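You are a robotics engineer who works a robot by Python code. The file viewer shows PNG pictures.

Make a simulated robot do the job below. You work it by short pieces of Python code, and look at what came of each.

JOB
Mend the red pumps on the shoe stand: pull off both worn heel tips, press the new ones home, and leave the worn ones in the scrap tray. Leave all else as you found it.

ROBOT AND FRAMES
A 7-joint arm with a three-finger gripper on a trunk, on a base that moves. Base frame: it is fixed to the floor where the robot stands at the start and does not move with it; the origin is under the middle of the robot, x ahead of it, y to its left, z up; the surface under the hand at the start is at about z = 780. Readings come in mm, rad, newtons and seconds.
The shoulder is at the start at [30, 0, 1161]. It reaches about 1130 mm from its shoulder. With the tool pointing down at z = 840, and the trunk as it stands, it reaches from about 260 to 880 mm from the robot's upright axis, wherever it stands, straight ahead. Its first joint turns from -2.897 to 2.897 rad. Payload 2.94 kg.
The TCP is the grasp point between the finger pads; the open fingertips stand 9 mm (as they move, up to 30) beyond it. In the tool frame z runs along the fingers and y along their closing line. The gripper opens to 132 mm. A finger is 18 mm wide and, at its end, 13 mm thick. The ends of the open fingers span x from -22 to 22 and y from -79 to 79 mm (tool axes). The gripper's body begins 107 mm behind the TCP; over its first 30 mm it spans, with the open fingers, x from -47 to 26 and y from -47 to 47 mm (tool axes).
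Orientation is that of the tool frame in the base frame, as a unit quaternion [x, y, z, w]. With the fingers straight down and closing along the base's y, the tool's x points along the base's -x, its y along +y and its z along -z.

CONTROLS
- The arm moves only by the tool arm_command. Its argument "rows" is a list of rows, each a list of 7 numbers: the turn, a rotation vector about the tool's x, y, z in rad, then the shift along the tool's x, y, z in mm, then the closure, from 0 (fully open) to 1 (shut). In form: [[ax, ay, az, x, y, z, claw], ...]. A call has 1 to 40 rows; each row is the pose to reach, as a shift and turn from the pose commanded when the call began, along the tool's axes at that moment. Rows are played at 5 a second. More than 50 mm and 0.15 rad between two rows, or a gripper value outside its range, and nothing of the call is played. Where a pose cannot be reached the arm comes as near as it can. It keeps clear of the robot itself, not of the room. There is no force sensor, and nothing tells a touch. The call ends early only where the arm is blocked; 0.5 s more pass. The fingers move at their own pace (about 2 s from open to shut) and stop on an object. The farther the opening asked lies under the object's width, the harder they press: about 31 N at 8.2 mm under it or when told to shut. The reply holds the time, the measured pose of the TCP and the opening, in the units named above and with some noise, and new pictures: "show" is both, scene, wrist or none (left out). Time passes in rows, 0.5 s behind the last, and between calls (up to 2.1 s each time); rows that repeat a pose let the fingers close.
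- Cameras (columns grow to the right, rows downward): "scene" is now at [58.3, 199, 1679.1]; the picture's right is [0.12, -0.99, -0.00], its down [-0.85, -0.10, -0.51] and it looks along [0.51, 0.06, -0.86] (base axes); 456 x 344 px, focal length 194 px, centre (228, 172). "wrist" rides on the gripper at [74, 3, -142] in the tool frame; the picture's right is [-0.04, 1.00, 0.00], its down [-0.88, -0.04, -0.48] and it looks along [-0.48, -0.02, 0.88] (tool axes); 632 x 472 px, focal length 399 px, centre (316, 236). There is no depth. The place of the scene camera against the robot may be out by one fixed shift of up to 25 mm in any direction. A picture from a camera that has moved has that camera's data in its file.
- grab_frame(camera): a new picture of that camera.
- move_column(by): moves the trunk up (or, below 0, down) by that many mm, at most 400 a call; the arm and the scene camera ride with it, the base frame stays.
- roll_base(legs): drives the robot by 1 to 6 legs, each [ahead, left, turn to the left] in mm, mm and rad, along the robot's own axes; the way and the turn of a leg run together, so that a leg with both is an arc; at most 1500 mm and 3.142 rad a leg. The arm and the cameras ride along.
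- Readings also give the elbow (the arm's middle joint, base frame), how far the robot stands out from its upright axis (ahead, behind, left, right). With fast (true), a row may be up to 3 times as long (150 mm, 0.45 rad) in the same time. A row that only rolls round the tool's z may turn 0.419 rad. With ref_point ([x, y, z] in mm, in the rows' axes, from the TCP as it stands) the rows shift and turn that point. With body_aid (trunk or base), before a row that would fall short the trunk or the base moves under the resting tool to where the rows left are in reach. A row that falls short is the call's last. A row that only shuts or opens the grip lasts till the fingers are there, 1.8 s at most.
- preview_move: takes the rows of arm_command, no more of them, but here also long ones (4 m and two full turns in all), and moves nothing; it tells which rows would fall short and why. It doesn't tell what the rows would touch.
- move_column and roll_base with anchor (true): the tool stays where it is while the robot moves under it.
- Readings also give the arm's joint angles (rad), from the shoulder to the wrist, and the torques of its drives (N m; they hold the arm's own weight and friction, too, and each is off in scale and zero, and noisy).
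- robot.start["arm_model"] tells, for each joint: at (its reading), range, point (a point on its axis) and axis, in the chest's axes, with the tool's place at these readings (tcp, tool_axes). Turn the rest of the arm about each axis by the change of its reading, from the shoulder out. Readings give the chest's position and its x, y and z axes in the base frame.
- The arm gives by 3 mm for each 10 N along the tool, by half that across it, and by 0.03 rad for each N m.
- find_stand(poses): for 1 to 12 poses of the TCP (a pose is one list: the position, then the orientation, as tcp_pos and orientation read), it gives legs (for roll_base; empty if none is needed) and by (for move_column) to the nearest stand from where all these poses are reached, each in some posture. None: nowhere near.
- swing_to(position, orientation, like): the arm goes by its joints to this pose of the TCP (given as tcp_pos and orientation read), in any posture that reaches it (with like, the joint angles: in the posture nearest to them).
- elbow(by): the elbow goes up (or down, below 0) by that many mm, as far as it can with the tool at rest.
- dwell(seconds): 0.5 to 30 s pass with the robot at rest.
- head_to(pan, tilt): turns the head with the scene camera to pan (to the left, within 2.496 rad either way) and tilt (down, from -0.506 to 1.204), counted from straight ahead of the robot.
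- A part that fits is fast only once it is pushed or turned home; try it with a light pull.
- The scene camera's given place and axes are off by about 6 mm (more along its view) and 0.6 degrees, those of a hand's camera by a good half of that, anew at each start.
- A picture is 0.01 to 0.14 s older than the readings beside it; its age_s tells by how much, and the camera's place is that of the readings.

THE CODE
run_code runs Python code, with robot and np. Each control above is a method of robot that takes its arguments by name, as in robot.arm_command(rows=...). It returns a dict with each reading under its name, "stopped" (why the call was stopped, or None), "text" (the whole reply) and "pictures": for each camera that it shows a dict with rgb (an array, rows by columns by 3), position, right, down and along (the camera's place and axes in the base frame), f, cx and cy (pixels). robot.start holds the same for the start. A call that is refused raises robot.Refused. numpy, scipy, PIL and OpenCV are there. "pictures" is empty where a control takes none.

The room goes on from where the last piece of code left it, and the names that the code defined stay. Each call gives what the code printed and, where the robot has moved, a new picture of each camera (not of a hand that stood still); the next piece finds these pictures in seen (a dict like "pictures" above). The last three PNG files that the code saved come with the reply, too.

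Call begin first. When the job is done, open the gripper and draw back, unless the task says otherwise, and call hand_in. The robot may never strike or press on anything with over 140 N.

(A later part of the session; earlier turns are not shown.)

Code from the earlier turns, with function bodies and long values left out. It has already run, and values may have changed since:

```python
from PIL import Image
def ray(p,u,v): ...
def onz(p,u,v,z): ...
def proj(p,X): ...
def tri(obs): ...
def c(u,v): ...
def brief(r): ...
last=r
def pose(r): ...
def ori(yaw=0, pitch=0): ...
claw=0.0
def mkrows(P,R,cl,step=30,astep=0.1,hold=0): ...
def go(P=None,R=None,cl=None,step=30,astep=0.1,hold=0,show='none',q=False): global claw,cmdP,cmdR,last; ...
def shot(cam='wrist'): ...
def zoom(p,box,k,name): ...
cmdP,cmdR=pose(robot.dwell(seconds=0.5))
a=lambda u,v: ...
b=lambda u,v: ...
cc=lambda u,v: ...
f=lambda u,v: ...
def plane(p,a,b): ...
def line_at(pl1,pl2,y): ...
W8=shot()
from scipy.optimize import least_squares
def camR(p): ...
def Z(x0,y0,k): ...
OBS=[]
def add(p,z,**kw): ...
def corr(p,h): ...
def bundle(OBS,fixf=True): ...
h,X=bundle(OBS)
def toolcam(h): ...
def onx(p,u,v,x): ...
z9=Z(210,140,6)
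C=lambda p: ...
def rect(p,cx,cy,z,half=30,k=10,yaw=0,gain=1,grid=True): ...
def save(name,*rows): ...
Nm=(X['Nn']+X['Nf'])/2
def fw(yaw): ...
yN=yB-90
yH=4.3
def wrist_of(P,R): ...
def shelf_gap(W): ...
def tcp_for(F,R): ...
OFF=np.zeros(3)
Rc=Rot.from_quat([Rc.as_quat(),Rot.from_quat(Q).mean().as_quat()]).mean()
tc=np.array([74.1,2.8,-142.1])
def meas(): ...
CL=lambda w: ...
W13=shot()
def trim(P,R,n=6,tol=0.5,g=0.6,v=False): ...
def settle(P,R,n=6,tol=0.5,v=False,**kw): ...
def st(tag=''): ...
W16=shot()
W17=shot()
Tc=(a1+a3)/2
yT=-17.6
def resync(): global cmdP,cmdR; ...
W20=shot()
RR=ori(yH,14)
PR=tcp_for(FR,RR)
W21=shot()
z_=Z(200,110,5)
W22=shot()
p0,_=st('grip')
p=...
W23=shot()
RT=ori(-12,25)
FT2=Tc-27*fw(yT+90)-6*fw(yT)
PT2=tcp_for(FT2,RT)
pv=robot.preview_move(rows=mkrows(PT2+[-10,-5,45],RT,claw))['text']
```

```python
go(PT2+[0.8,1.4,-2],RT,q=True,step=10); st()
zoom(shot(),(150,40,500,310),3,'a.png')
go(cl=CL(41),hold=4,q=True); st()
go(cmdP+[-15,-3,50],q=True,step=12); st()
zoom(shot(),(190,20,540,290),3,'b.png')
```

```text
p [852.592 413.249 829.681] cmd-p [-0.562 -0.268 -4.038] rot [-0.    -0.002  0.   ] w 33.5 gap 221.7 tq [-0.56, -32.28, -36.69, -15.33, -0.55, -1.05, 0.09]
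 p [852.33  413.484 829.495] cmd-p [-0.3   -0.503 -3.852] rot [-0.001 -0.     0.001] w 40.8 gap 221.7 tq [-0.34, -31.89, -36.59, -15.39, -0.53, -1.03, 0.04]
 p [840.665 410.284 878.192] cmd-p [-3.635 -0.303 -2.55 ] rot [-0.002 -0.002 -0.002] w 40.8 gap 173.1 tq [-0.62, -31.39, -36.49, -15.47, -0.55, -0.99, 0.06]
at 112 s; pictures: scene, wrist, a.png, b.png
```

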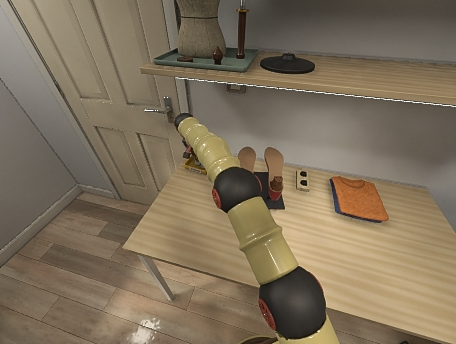

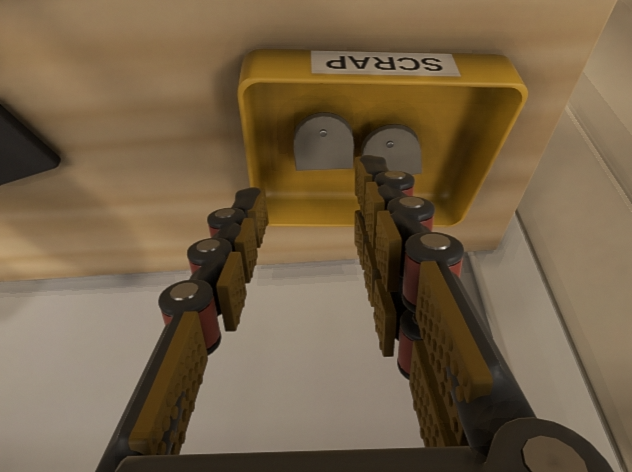

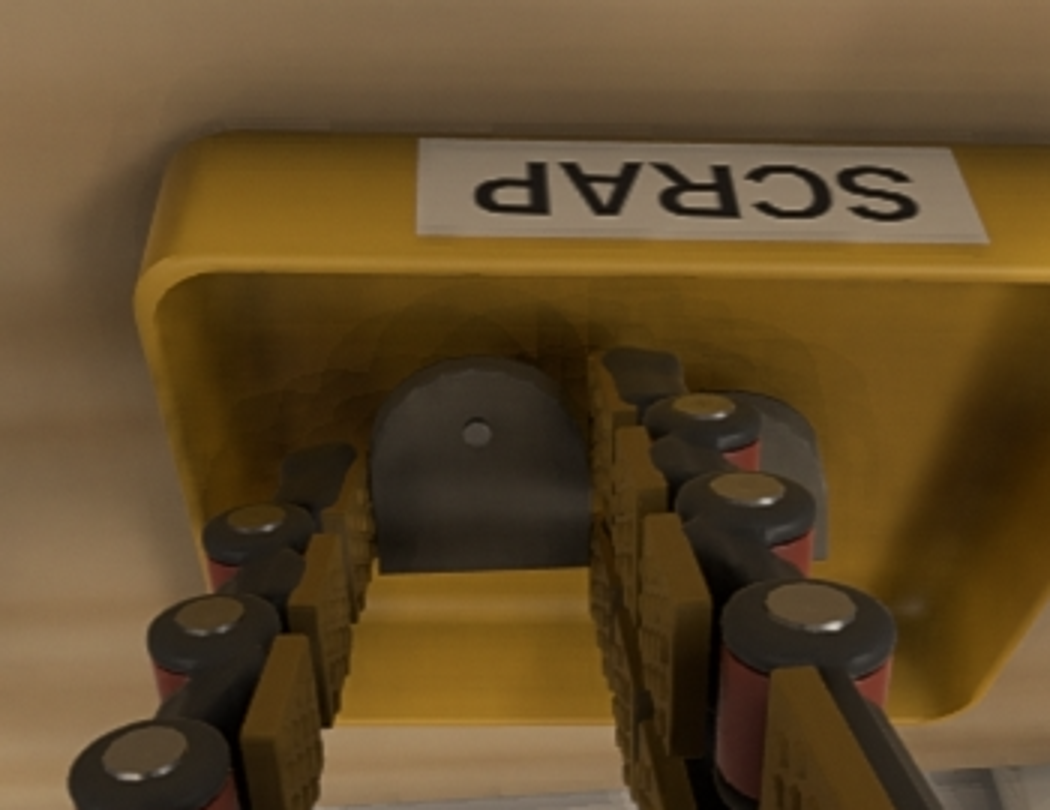

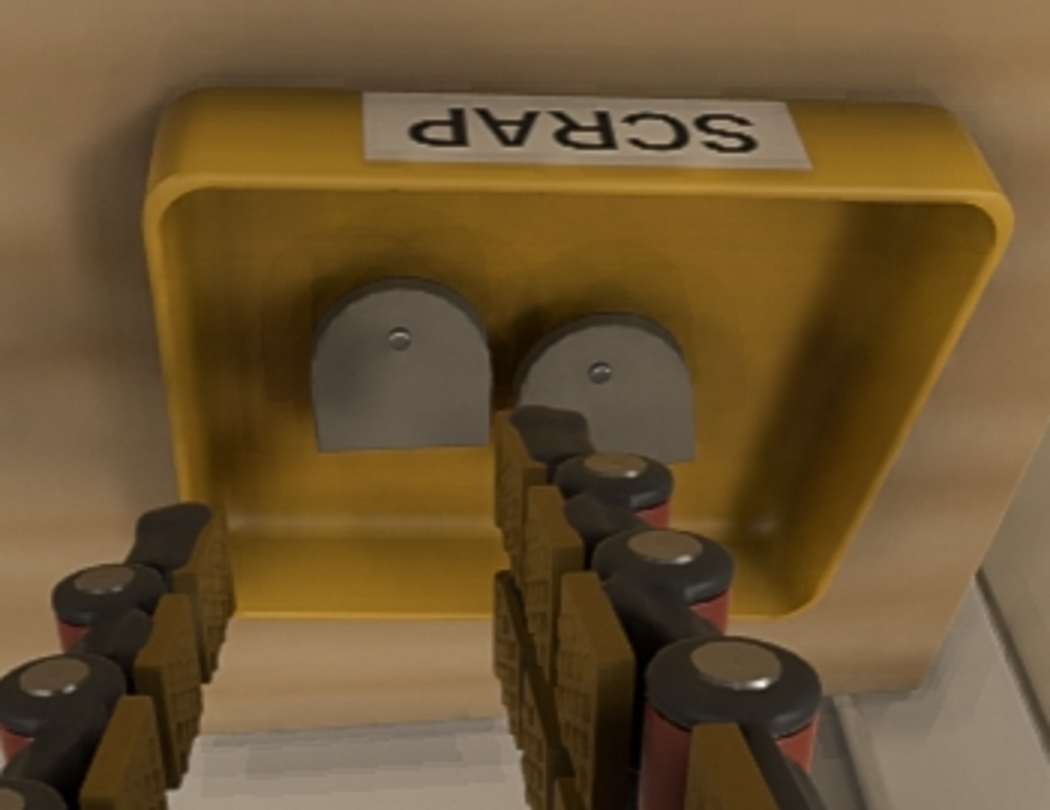

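```python
go([700,360,970],ori(0,25),q=True,cl=CL(80))
go([580,200,1010],ori(yH,22),q=True); resync()
go([590,118,995],ori(yH,20),q=True); st()
W24=shot(); zoom(W24,(130,140,490,320),4,'a.png')
go([560,-100,1000],ori(0,20),q=True)
go([640,-135,920],ori(0,15),q=True); st()
print('wall',onz(C(W8),316,306,777.5))
RN=ori(yN,7)
FN=Nm-8*fw(yN); FN[2]=796.3+22*np.sin(np.radians(7))+0.8
PN=tcp_for(FN,RN); print(PN)
print(robot.preview_move(rows=mkrows([700,-130,900],RN,claw))['text'])
go([700,-130,900],RN,q=True,cl=CL(48)); st()
go(PN+[0,-8,50],RN,q=True); st()
W25=shot(); print(last['joint angles'],last['elbow'])
S5=shot('scene'); zoom(S5,(240,110,380,220),8,'b.png')
```

```text
p [590.676 116.985 990.246] cmd-p [-0.676  1.015  4.754] rot [-0.002 -0.002 -0.004] w 80.3 gap 150.0 tq [0.06, -14.14, -27.73, -15.27, 0.12, -1.08, 0.02]
 p [ 639.249 -136.272  919.094] cmd-p [0.751 1.272 0.906] rot [ 0.003 -0.003 -0.004] w 80.3 gap 124.5 tq [-0.65, -17.69, -28.7, -13.68, 0.35, -0.86, 0.05]
wall [ 928.443 -111.01   777.5  ]
[ 782.111 -106.904  830.054]
every row is in reach
 p [ 701.58  -129.699  895.862] cmd-p [-1.58  -0.301  4.138] rot [-0.001  0.001 -0.002] w 48.0 gap 132.2 tq [0.03, -24.16, -32.6, -13.94, -0.08, 0.0, 0.03]
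 p [ 780.964 -115.182  879.873] cmd-p [1.147 0.278 0.181] rot [-0.001  0.005 -0.002] w 48.0 gap 148.2 tq [0.24, -27.28, -33.6, -14.27, -0.12, -0.02, 0.07]
[0.11, 0.714, 0.188, 0.97, -0.129, 1.272, 1.651] [376.2, -35.1, 1237.8]
at 128 s; pictures: scene, wrist, a.png, b.png
```

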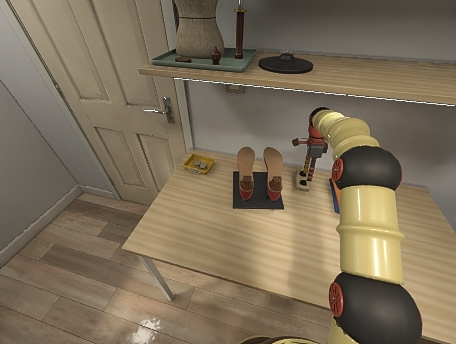

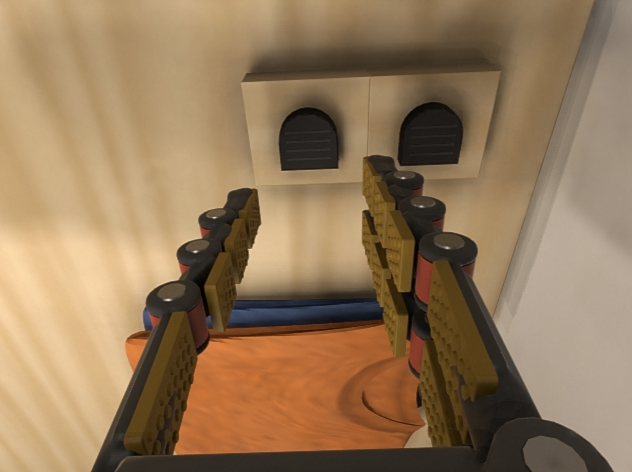

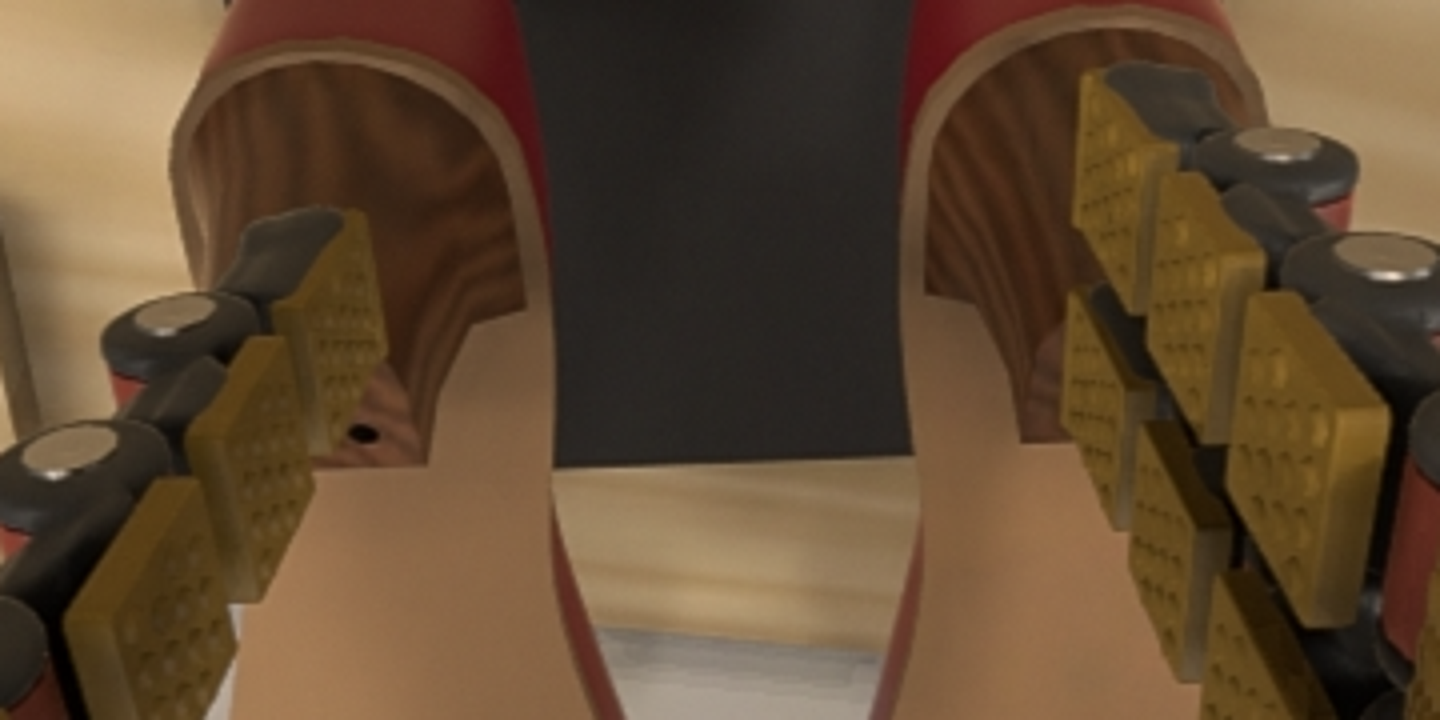

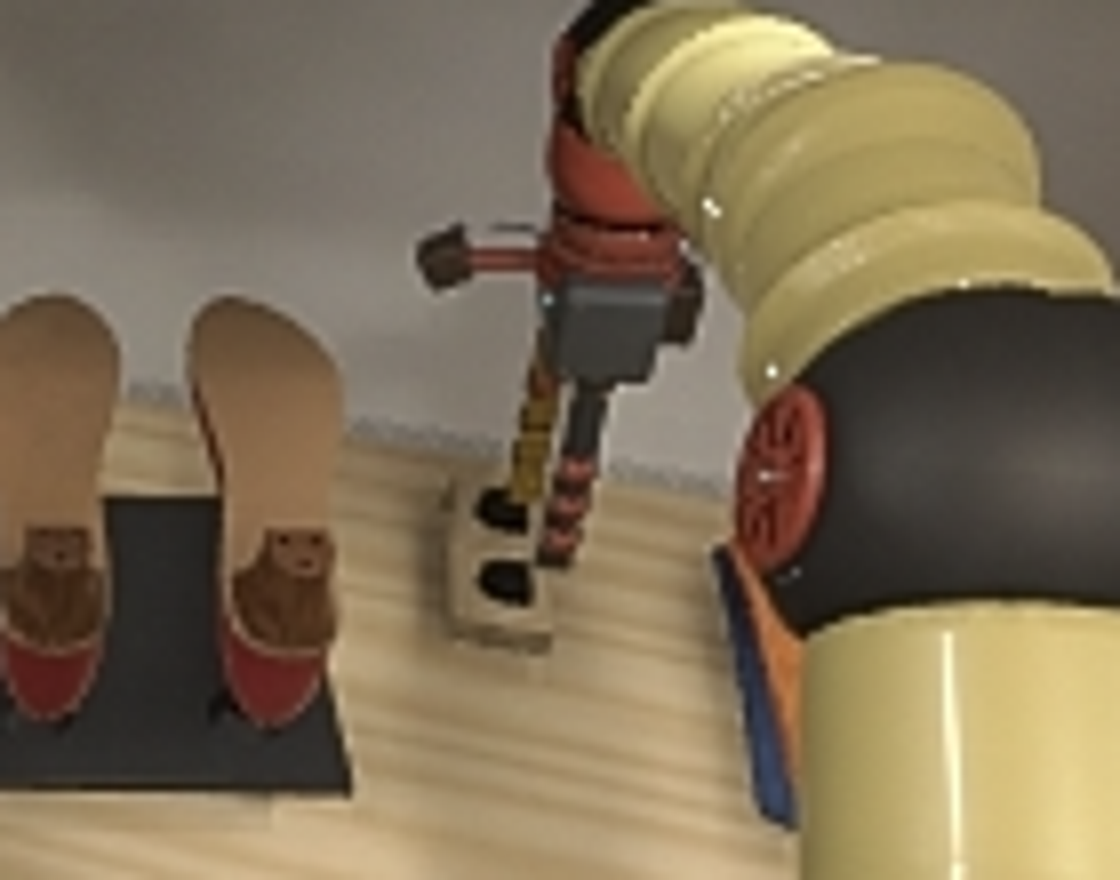

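```python
def zoomg(p,box,k,name,g=1.7):
    I=(255*(p['rgb']/255.)**(1/g)).astype('u1')
    Image.fromarray(I).crop(box).resize(((box[2]-box[0])*k,(box[3]-box[1])*k),Image.BICUBIC).save(name)
zoomg(W25,(230,55,510,195),5,'a.png')
zoom(W22,(500,130,620,220),10,'b.png')
print('cam box outer', onx(S5,240+415/8,110+250/8,790))
```

```text
cam box outer [ 790.       1.108 1036.952]
at 128 s; pictures: a.png, b.png
```

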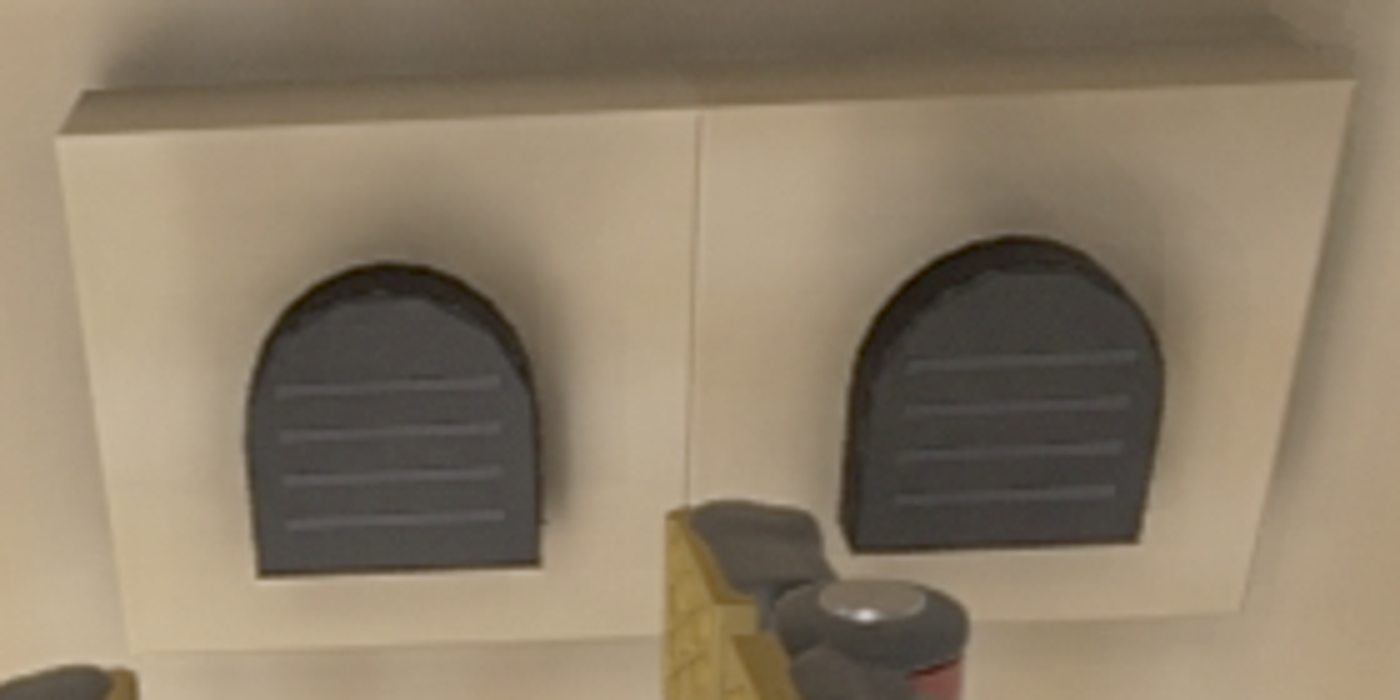

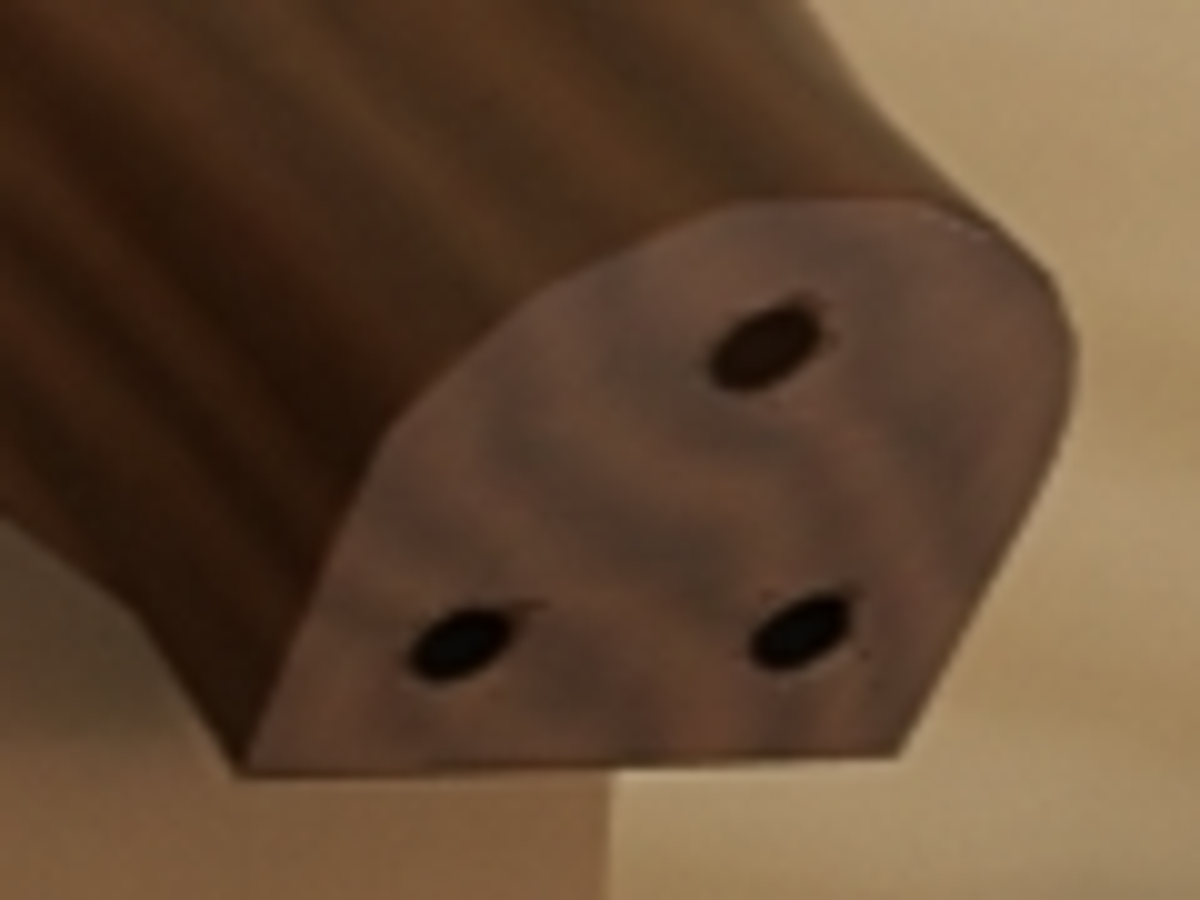

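```python
add(W25,Z(230,55,5),Bnp=(57,135),Bfp=(1356,79),Sp=(700,109),Bnm=(131,656),Bfm=(1243,611),Nn=(257,578),Nf=(541,568),Fn=(852,554),Ff=(1141,544))
add(W22,Z(500,130,10),LH0=(765,346),LH1=(461,645),LH2=(802,632),LW1=(241,776),LW2=(899,757))
add(W22,Z(200,110,5),Rpin=(543,366),Rc1=(381,604),Rc2=(735,594))
add(W21,Z(480,150,10),LH0=(640,343),LH1=(388,594),LH2=(686,583),LW1=(202,708),LW2=(781,687))
add(W20,Z(220,130,6),LH0=(549,558),LH1=(477,677),LH2=(636,669),LW1=(404,731),LW2=(719,719))
add(W17,Z(200,130,5),LH0=(530,536),LH1=(472,642),LH2=(603,636),LW1=(415,693),LW2=(670,683))
add(W16,Z(200,90,5),LH0=(547,293))
add(W13,Z(200,110,5),Lpin=(550,334),Lc1=(387,583),Lc2=(742,569))
add(W23,Z(220,130,6),RH2=(596,793),RW2=(677,844))
add(W24,Z(130,140,4),RH2=(363,433),RW2=(427,465),LW1=(1021,443))
def bundle(OBS,sp=0.7,sr=0.002):
    names=sorted({n for _,n,_ in OBS})
    X0=[tri([(p,*uv) for p,m,uv in OBS if m==n])[0] for n in names]
    views=[]
    for p,_,_ in OBS:
        if not any(p is v for v in views): views.append(p)
    idx=[[i for i,v in enumerate(views) if v is p][0] for p,_,_ in OBS]; nv=len(views)
    ni=[names.index(n) for _,n,_ in OBS]
    def res(x):
        h=x[:6];E=x[6:6+6*nv].reshape(-1,6);X=x[6+6*nv:].reshape(-1,3)
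        cs=[corr(v,h+E[i]) for i,v in enumerate(views)]
        r=[(proj(cs[i],X[j])-o[2])/0.4 for i,j,o in zip(idx,ni,OBS)]
        return np.r_[np.ravel(r),h[:3]/3,h[3:6]/0.006,(E/np.array([sp]*3+[sr]*3)).ravel()]
    o=least_squares(res,np.r_[np.zeros(6+6*nv),np.ravel(X0)],x_scale='jac',loss='soft_l1',max_nfev=15)
    h=o.x[:6];X=dict(zip(names,o.x[6+6*nv:].reshape(-1,3)))
    print('h',h[:3],h[3:]*1000,'rms px',np.sqrt(np.mean(o.fun[:2*len(OBS)]**2))*.4)
    print(np.std(o.x[6:6+6*nv].reshape(-1,6)*[1,1,1,1e3,1e3,1e3],0))
    return h,X
hN,XN=bundle(OBS)
for n in XN: print(n,XN[n],XN[n]-X[n] if n in X else '')
TCn=toolcam(hN)
for n,uv,x in [('s+',(356,293),9),('s-',(377,500),-9),('a+',(842,108),22),('a-',(842,330),4),('b+',(842,430),-4),('b-',(843,625),-22)]:
    print(n,onx(TCn,*z9(*uv),x))
```

```text
h [ 0.061 -0.006 -0.175] [0.053 0.281 0.349] rms px 0.40556070112716375
[0.874 0.362 0.622 1.124 1.221 0.622]
Bfm [ 875.632 -149.77   802.315] [-0.765 -2.528  6.554]
Bfm0 [ 879.376 -146.055  777.51 ] [ 3.33   2.458 -0.394]
Bfp [884.661 -91.563 802.03 ] [-1.214 -3.843  6.458]
Bnm [ 747.65  -130.022  801.354] [ 2.324 -2.718  5.262]
Bnm0 [ 748.08  -129.01   781.084] [ 2.676 -1.785  4.554]
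Bnp [756.047 -71.617 801.822] [ 1.54  -3.807  5.479]
Ff [ 861.216 -133.719  811.555] [-0.132 -3.116  6.101]
Fn [ 830.108 -129.045  811.371] [ 0.612 -2.637  5.284]
Fn0 [ 830.527 -128.863  802.466] [ 0.532 -2.726  5.628]
LH0 [629.428 174.251 948.978] 
LH1 [646.334 167.628 948.829] 
LH2 [645.078 183.591 948.757] 
LW1 [654.816 160.429 948.609] 
LW2 [652.627 192.36  948.486] 
Lc1 [653.912 158.907 960.637] [ 1.963 -2.906  1.566]
Lc2 [651.617 192.081 960.313] [ 1.283 -3.022  1.46 ]
Lpin [628.699 173.579 957.133] [ 2.622 -2.61   0.97 ]
Nf [ 796.571 -123.76   811.547] [ 0.549 -3.137  5.775]
Nf0 [ 798.542 -118.587  796.979] [ 2.671  2.262 -0.028]
Nn [ 765.723 -119.157  811.156] [ 1.048 -2.804  5.288]
Nn0 [ 766.459 -118.874  801.988] [ 1.997 -2.768  5.006]
RH2 [656.145  62.933 946.53 ] 
RW2 [662.632  71.74  947.43 ] 
Rc1 [662.632  39.711 960.997] [ 1.912 -2.536  2.123]
Rc2 [660.454  72.897 960.777] [ 1.869 -2.529  2.087]
Rpin [637.919  54.266 957.042] [ 2.555 -2.677  1.473]
Sm [ 811.888 -139.088  801.149] [ 1.228 -1.968  5.025]
Sp [820.522 -81.729 802.081] [ 0.426 -3.889  5.896]
s+ [  9.    -20.509  24.457]
s- [ -9.    -20.802  26.028]
a+ [22.    15.553 23.177]
a- [ 4.    15.691 25.575]
b+ [-4.    15.621 24.904]
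b- [-22.     15.759  26.238]
at 128 s; pictures: none, as the robot has not moved
```

```python
def bundle(OBS,h0,sp=0.7,sr=0.0015):
    names=sorted({n for _,n,_ in OBS})
    X0=[tri([(corr(p,h0),*uv) for p,m,uv in OBS if m==n])[0] for n in names]
    views=[]
    for p,_,_ in OBS:
        if not any(p is v for v in views): views.append(p)
    idx=[[i for i,v in enumerate(views) if v is p][0] for p,_,_ in OBS]; nv=len(views)
    ni=[names.index(n) for _,n,_ in OBS]
    def res(x):
        h=x[:6];E=x[6:6+6*nv].reshape(-1,6);X=x[6+6*nv:].reshape(-1,3)
        cs=[corr(v,h+E[i]) for i,v in enumerate(views)]
        r=[(proj(cs[i],X[j])-o[2])/0.4 for i,j,o in zip(idx,ni,OBS)]
        return np.r_[np.ravel(r),h[:3]/3,h[3:6]/0.006,(E/np.array([sp]*3+[sr]*3)).ravel()]
    o=least_squares(res,np.r_[h0[:6],np.zeros(6*nv),np.ravel(X0)],method='lm')
    h=o.x[:6];X=dict(zip(names,o.x[6+6*nv:].reshape(-1,3)))
    print('h',h[:3],h[3:]*1000,'rms px',np.sqrt(np.mean(o.fun[:2*len(OBS)]**2))*.4)
    print(np.std(o.x[6:6+6*nv].reshape(-1,6)*[1,1,1,1e3,1e3,1e3],0))
    return h,X
hN,XN=bundle(OBS,h)
for n in XN: print(n,XN[n],XN[n]-X[n] if n in X else '')
TCn=toolcam(hN)
for n,uv,x in [('s+',(356,293),9),('s-',(377,500),-9),('a+',(842,108),22),('a-',(842,330),4),('b+',(842,430),-4),('b-',(843,625),-22)]:
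    print(n,onx(TCn,*z9(*uv),x))
```

```text
h [ 2.37  -1.178 -0.545] [4.26  2.788 1.837] rms px 0.19676985318894277
[0.311 0.566 0.442 0.587 0.366 0.321]
Bfm [ 875.137 -147.837  798.133] [-1.261 -0.596  2.372]
Bfm0 [ 874.813 -149.079  780.408] [-1.232 -0.566  2.504]
Bfp [884.296 -89.132 798.172] [-1.58  -1.412  2.6  ]
Bnm [ 745.285 -128.015  798.075] [-0.041 -0.712  1.982]
Bnm0 [ 745.459 -127.915  778.622] [ 0.055 -0.69   2.092]
Bnp [754.356 -68.897 798.232] [-0.151 -1.087  1.889]
Ff [ 860.275 -131.428  807.75 ] [-1.074 -0.825  2.297]
Fn [ 829.055 -126.787  807.762] [-0.442 -0.379  1.674]
Fn0 [ 829.192 -126.851  798.994] [-0.802 -0.715  2.157]
LH0 [627.212 177.198 947.791] 
LH1 [643.851 170.431 947.867] 
LH2 [642.56  186.349 947.871] 
LW1 [652.213 163.155 947.763] 
LW2 [650.084 195.107 947.583] 
Lc1 [651.94  161.856 959.227] [-0.01   0.043  0.156]
Lc2 [649.116 194.928 959.515] [-1.218 -0.176  0.662]
Lpin [626.294 176.429 956.217] [0.218 0.239 0.054]
Nf [ 795.392 -121.47   807.919] [-0.63  -0.847  2.147]
Nf0 [ 795.323 -122.037  799.535] [-0.548 -1.188  2.528]
Nn [ 764.326 -116.888  807.643] [-0.35  -0.535  1.775]
Nn0 [ 764.244 -116.849  798.952] [-0.218 -0.743  1.97 ]
RH2 [653.537  65.899 945.766] 
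RW2 [659.969  74.68  946.679] 
Rc1 [660.91   42.67  959.132] [0.19  0.423 0.258]
Rc2 [658.58   75.949 959.043] [-0.005  0.522  0.353]
Rpin [635.497  57.332 955.849] [0.132 0.389 0.281]
Sm [ 810.037 -137.75   798.241] [-0.623 -0.629  2.117]
Sp [819.256 -79.145 798.432] [-0.84  -1.305  2.247]
s+ [  9.    -18.285  29.66 ]
s- [ -9.    -18.443  30.344]
a+ [22.    18.863 29.302]
a- [ 4.    18.896 30.379]
b+ [-4.    18.786 29.274]
b- [-22.     18.874  29.991]
at 128 s; pictures: none, as the robot has not moved
```

```python
h=hN; X=XN; TC=toolcam(h)
Nm=(X['Nn']+X['Nf'])/2;Fm=(X['Fn']+X['Ff'])/2
FT=30.0
FN=Nm-8*fw(yN); FN[2]=798.2+22*np.sin(np.radians(7))+0.5
PN=tcp_for(FN,RN); print(PN)
OFF[:]=cmdP-meas()[0]
go(PN+[0,0,14]+OFF,RN,q=True,step=10,cl=CL(44)); st()
W26=shot(); zoomg(W26,(220,100,420,260),6,'a.png')
S6=shot('scene'); zoom(S6,(240,110,380,220),8,'b.png')
```

```text
[ 781.612 -107.655  831.158]
 p [ 783.039 -109.239  840.843] cmd-p [-0.28   1.861  4.495] rot [-0.002  0.004 -0.   ] w 44.2 gap 187.2 tq [-0.19, -27.9, -34.58, -14.42, -0.11, -0.1, 0.0]
at 129 s; pictures: scene, wrist, a.png, b.png
```

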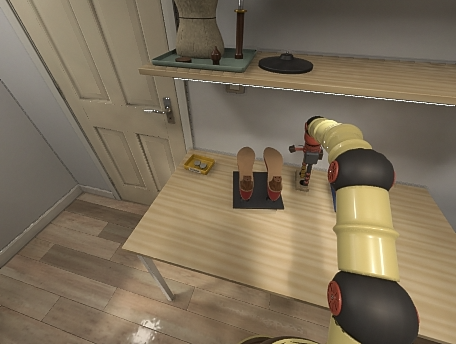

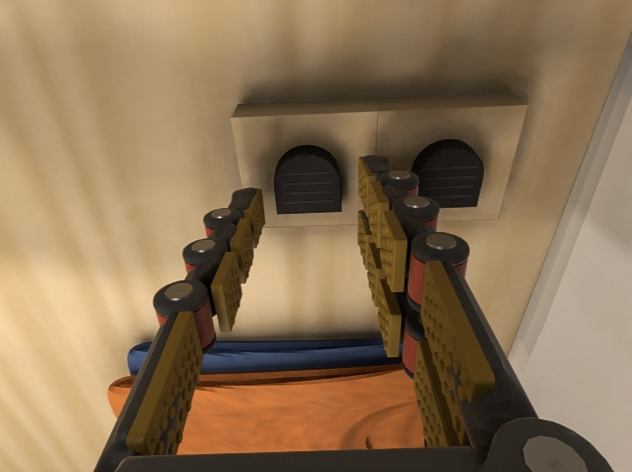

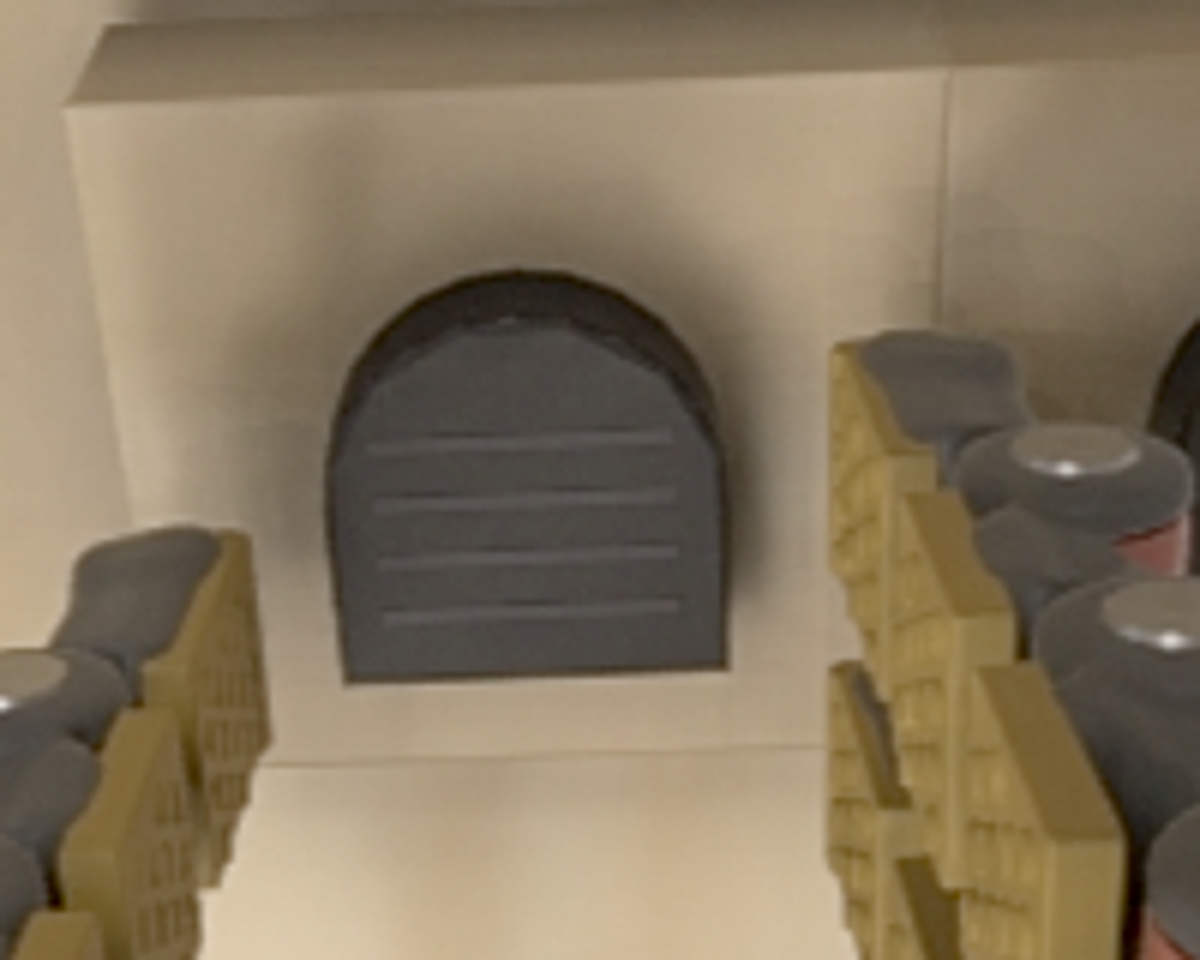

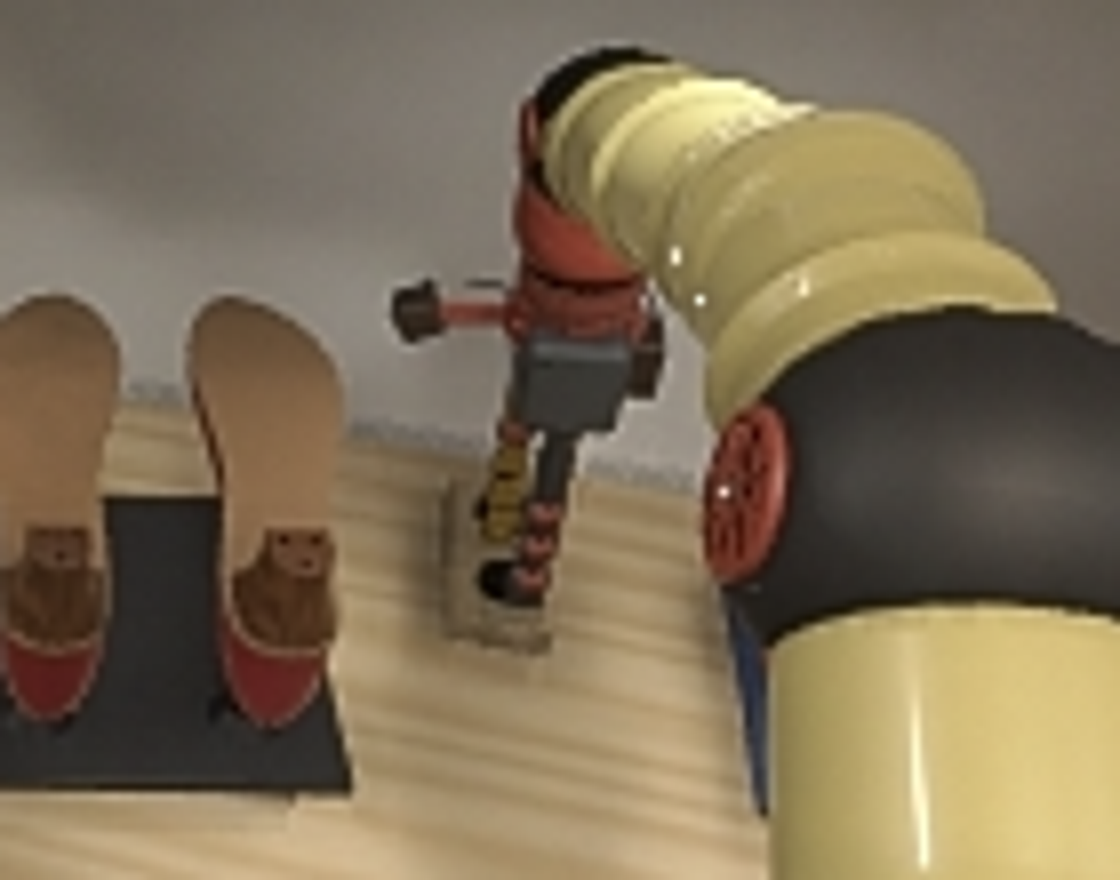

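```python
def rel(p,uv1,uv2,w,R=None,z=None):
    # level segment of width w seen at uv1,uv2 -> its midpoint relative to fingertip centre, in (forward,left,up) level axes of the tool
    q=C(p); Rt=camR(p)*Rc.inv(); Pt=p['position']-Rt.apply(tc); F=Pt+Rt.apply([0,0,FT])
    z0=q['position'][2]-100
    a_,b_=onz(q,*uv1,z0),onz(q,*uv2,z0); k=w/np.linalg.norm(a_-b_) if z is None else (q['position'][2]-z)/100
    a_=q['position']+k*(a_-q['position']); b_=q['position']+k*(b_-q['position'])
    ty=Rt.apply([0,1,0]); yaw=np.degrees(np.arctan2(ty[1],ty[0]))-90
    m=(a_+b_)/2; d=m-F; yseg=np.degrees(np.arctan2(*(b_-a_)[1::-1]))-90
    print('mid',m,'w',round(np.linalg.norm(a_-b_),2),'rel fwd,left,up',np.array([d@fw(yaw),d@fw(yaw+90),d[2]]),'yaw seg',round(yseg,2),'tool',round(yaw,2))
    return m,d
z_=Z(220,100,6)
m,d=rel(W26,z_(343,686),z_(731,668),31.4)
m,d=rel(W26,z_(343,686),z_(731,668),31.4,z=807.7)
dd=d-8*fw(yN); print(dd)
go(cmdP+[dd[0],dd[1],-4],q=True); st()
for i in range(8):
    go(cmdP+[0,0,-1.3],q=True); p,_=st('dn')
    if last['joint torques'][2]>-32.3: break
W27=shot(); zoomg(W27,(220,100,420,260),6,'a.png')
```

```text
mid [ 780.75  -119.01   808.017] w 31.4 rel fwd,left,up [ 6.27  -0.685 -3.06 ] yaw seg -98.16 tool -98.66
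mid [ 780.708 -119.204  807.7  ] w 31.46 rel fwd,left,up [ 6.467 -0.699 -3.377] yaw seg -98.16 tool -98.66
[-0.461  1.621 -3.377]
 p [ 784.437 -106.266  838.649] cmd-p [-2.14   0.509  2.689] rot [-0.002  0.004  0.001] w 44.2 gap 189.4 tq [-1.05, -28.21, -34.12, -13.74, -0.1, -0.11, 0.08]
dn p [ 783.277 -106.271  837.019] cmd-p [-0.98   0.514  3.019] rot [-0.002  0.005 -0.   ] w 44.2 gap 191.1 tq [-0.56, -28.04, -34.58, -14.5, -0.17, -0.11, 0.05]
dn p [ 783.091 -105.28   835.242] cmd-p [-0.794 -0.477  3.496] rot [-0.001  0.004 -0.   ] w 44.2 gap 192.8 tq [-0.36, -28.38, -34.54, -13.87, -0.16, -0.09, 0.05]
dn p [ 782.922 -105.373  835.673] cmd-p [-0.625 -0.384  1.765] rot [-0.001  0.006 -0.001] w 44.2 gap 192.4 tq [-0.62, -27.99, -34.48, -14.49, -0.19, -0.08, 0.06]
dn p [ 783.205 -105.538  833.912] cmd-p [-0.908 -0.219  2.227] rot [-0.001  0.004 -0.   ] w 44.2 gap 194.1 tq [-0.31, -28.29, -34.5, -14.23, -0.09, -0.05, 0.02]
dn p [ 782.685 -106.64   833.397] cmd-p [-0.387  0.883  1.442] rot [-0.001  0.005 -0.   ] w 44.2 gap 194.7 tq [-0.61, -28.39, -34.31, -13.85, -0.19, -0.11, 0.07]
dn p [ 782.795 -107.294  831.99 ] cmd-p [-0.498  1.537  1.548] rot [-0.003  0.001  0.   ] w 44.2 gap 196.1 tq [0.11, -26.75, -31.6, -11.95, 0.02, 0.48, 0.05]
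at 133 s; pictures: scene, wrist, a.png
```

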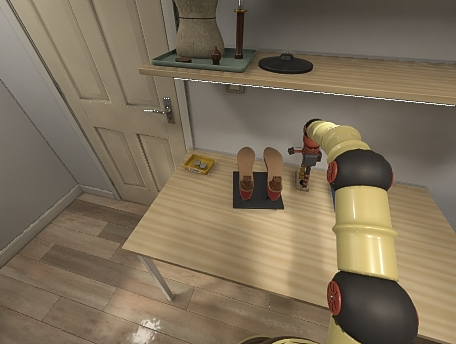

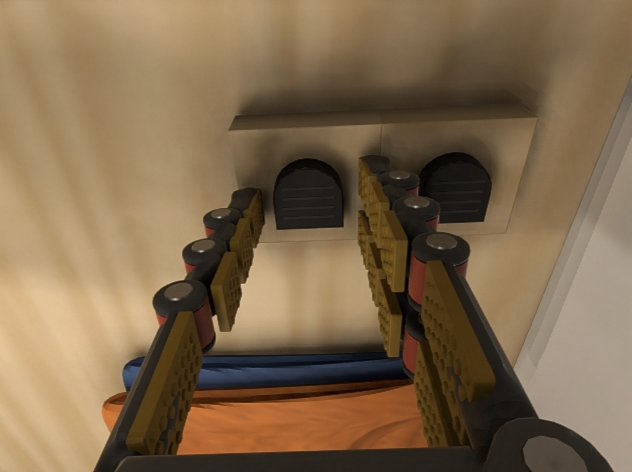

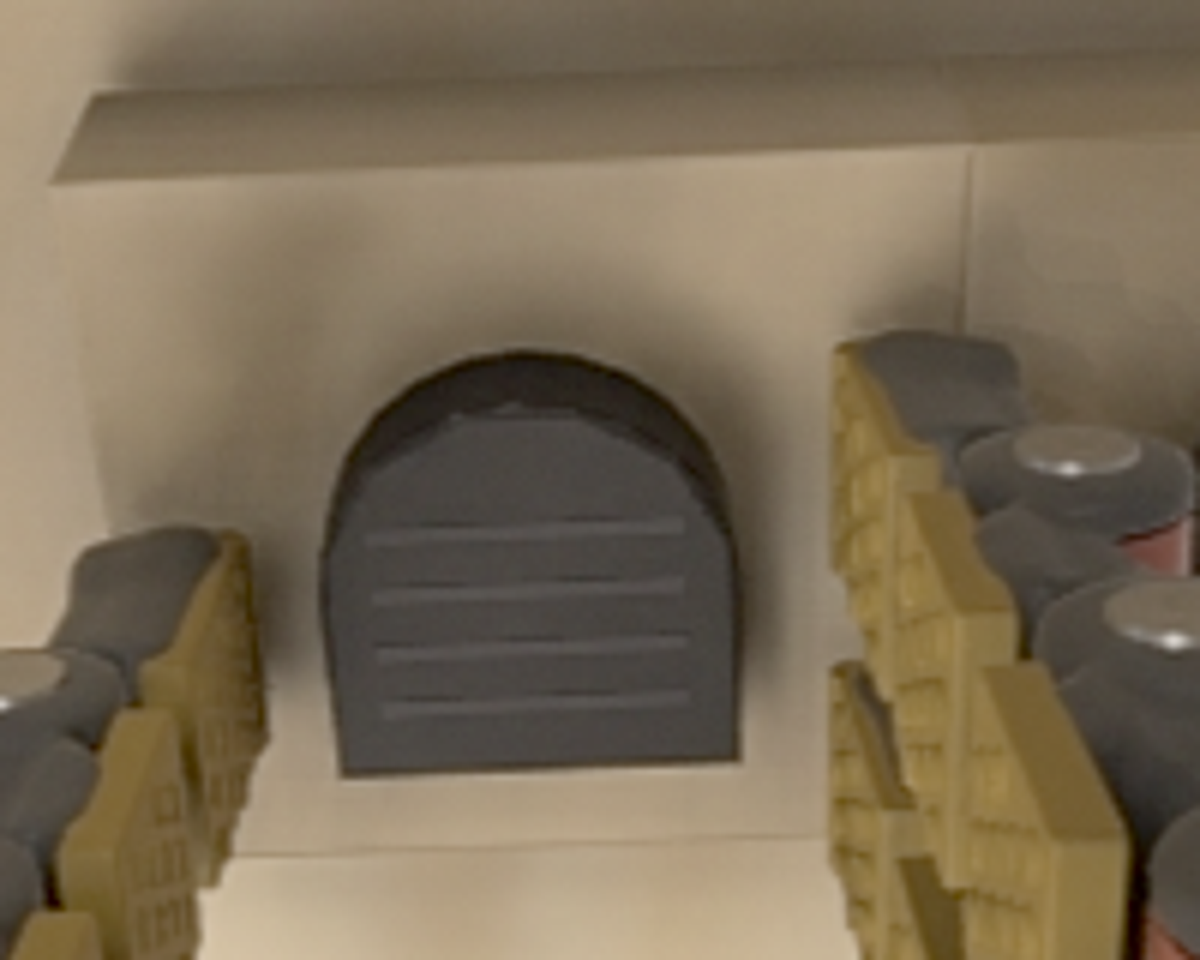

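```python
z_=Z(220,100,6)
m,d=rel(W27,z_(341,778),z_(741,761),31.4)
dd=d-8*fw(yN); print(dd)
go(cmdP+[dd[0],dd[1],1.4],q=True); st()
go(cl=CL(35),hold=2,q=True); st()
W28=shot(); zoomg(W28,(220,100,420,260),6,'a.png')
go(cl=CL(20),hold=6,q=True); st('grip')
W29=shot(); zoomg(W29,(220,100,420,260),6,'b.png')
```

```text
mid [ 780.396 -119.99   808.23 ] w 31.4 rel fwd,left,up [ 9.158 -0.458  6.004] yaw seg -98.45 tool -98.63
[-0.624 -1.076  6.004]
 p [ 781.755 -106.546  830.92 ] cmd-p [-0.082 -0.288  4.018] rot [-0.002  0.002 -0.   ] w 44.2 gap 197.2 tq [0.25, -27.38, -34.33, -14.19, -0.11, 0.09, 0.02]
 p [ 781.971 -106.557  831.252] cmd-p [-0.298 -0.276  3.686] rot [-0.002  0.004 -0.   ] w 34.9 gap 196.8 tq [-0.34, -28.07, -34.51, -14.08, -0.14, -0.03, 0.03]
grip p [ 781.648 -107.013  831.538] cmd-p [0.025 0.179 3.401] rot [-0.002  0.004 -0.001] w 32.0 gap 196.5 tq [-0.52, -27.26, -33.14, -13.21, -0.03, 0.04, 0.03]
at 137 s; pictures: scene, wrist, a.png, b.png
```

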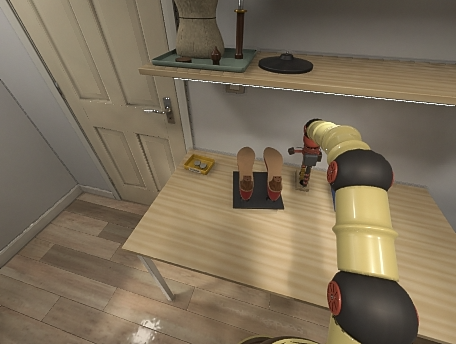

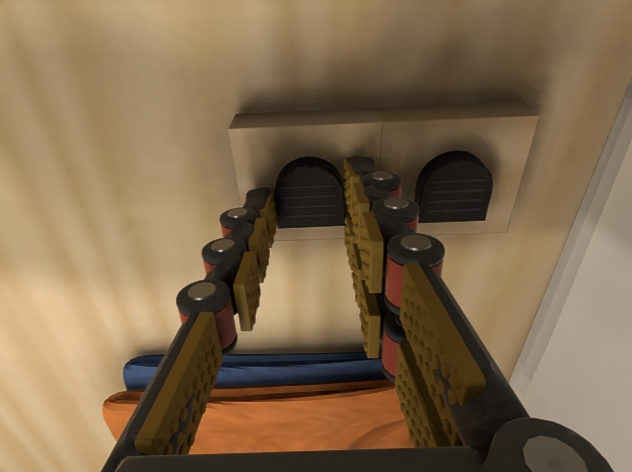

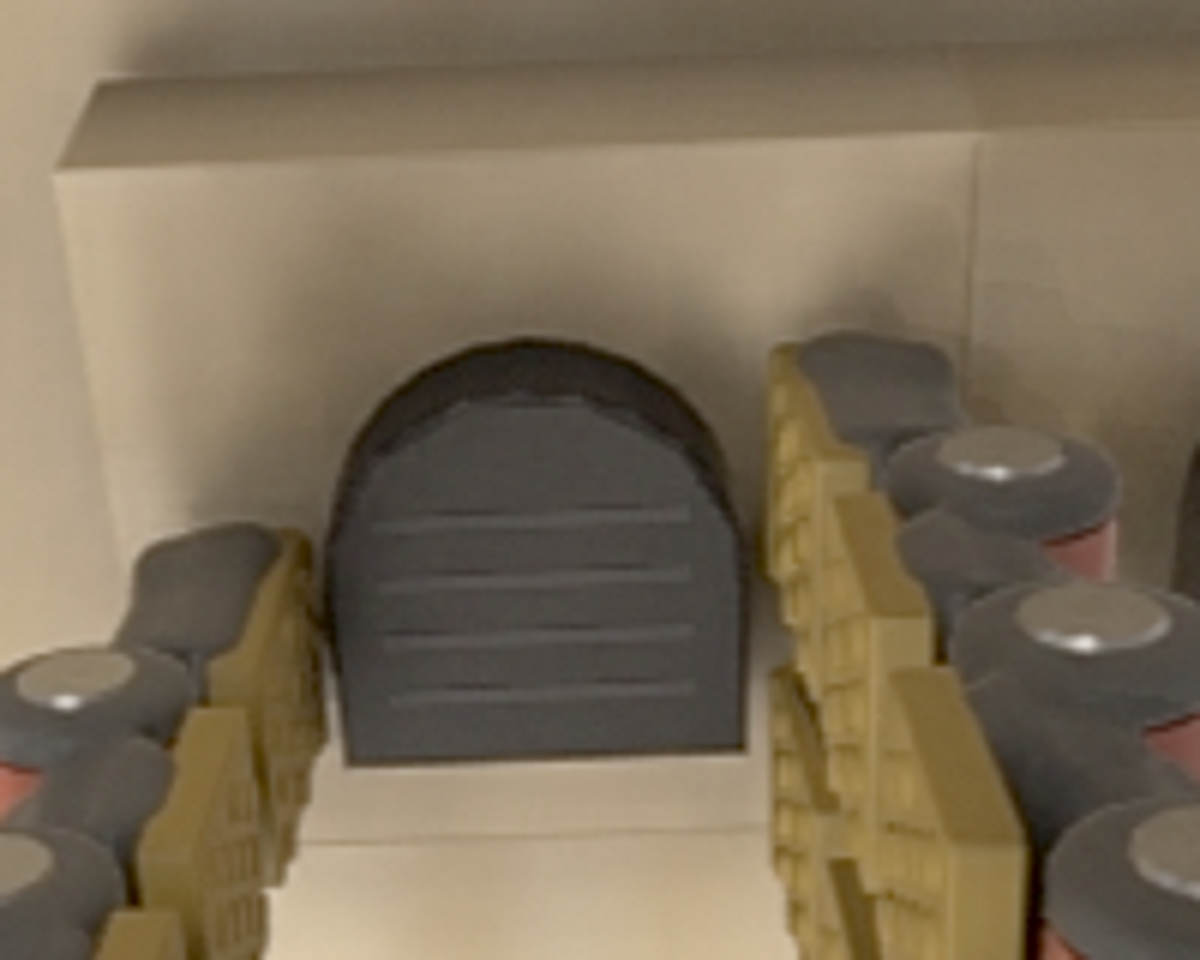

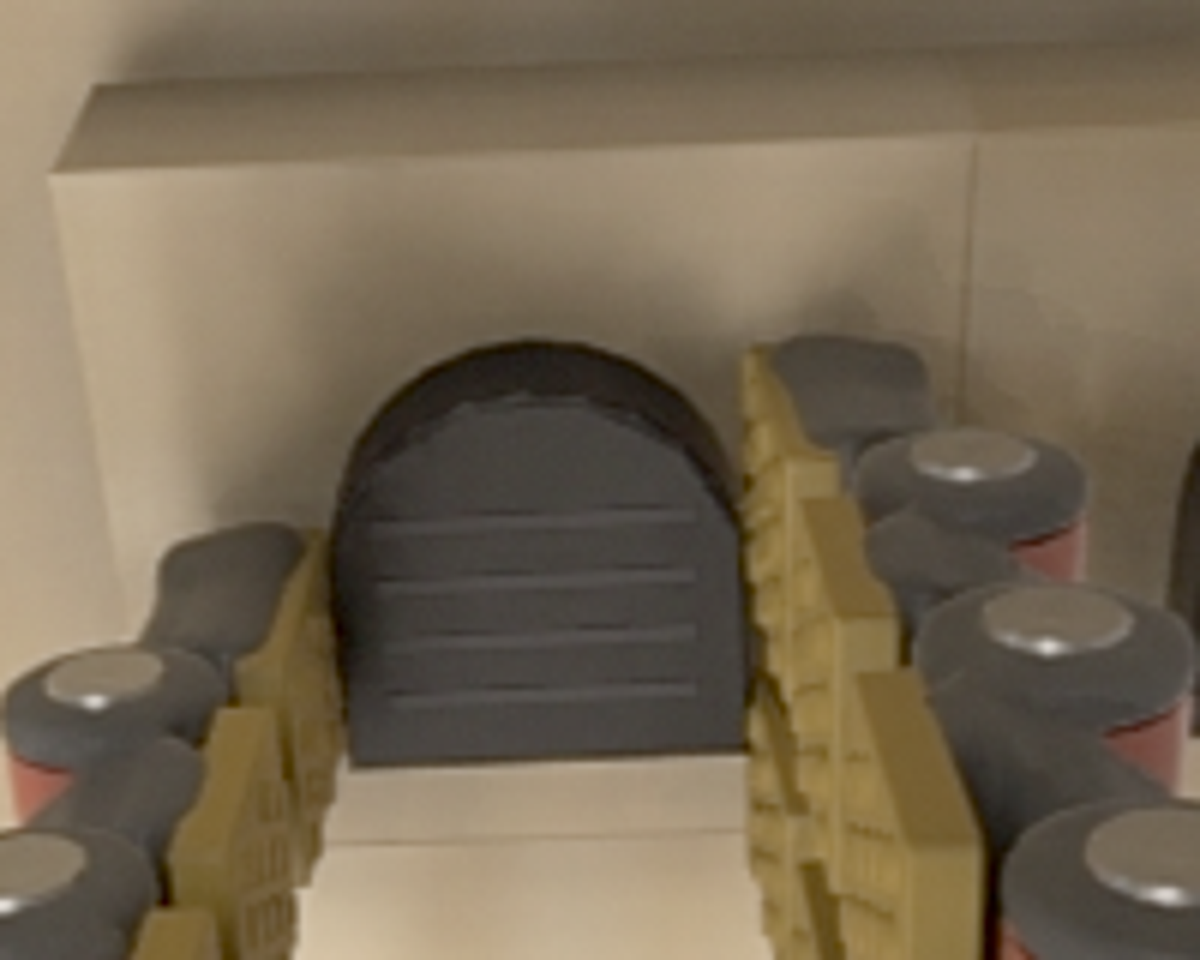

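```python
for i in range(3):
    go(cmdP+[0,0,3],q=True); st('up')
zoomg(shot(),(220,80,420,240),6,'a.png')
go(cmdP+[0,0,25],q=True,step=6); st('up')
W30=shot(); zoomg(W30,(220,100,420,260),6,'b.png')
```

```text
up p [ 781.297 -107.791  832.949] cmd-p [0.376 0.958 4.989] rot [-0.001  0.004 -0.   ] w 32.0 gap 195.1 tq [0.04, -27.54, -34.84, -14.54, -0.13, 0.06, 0.01]
up p [ 782.249 -107.452  837.061] cmd-p [-0.575  0.618  3.877] rot [ 0.     0.004 -0.001] w 32.0 gap 191.0 tq [-0.49, -27.53, -34.74, -14.54, -0.13, 0.09, 0.03]
up p [ 782.251 -108.793  842.785] cmd-p [-0.577  1.96   1.153] rot [-0.002  0.003  0.001] w 32.0 gap 185.3 tq [-0.49, -27.48, -34.66, -14.52, -0.2, 0.05, 0.06]
up p [ 780.541 -106.041  864.844] cmd-p [ 1.132 -0.793  4.094] rot [-0.002  0.004 -0.   ] w 32.0 gap 163.2 tq [-0.64, -27.63, -34.83, -14.77, -0.23, 0.1, 0.07]
at 140 s; pictures: scene, wrist, a.png, b.png
```

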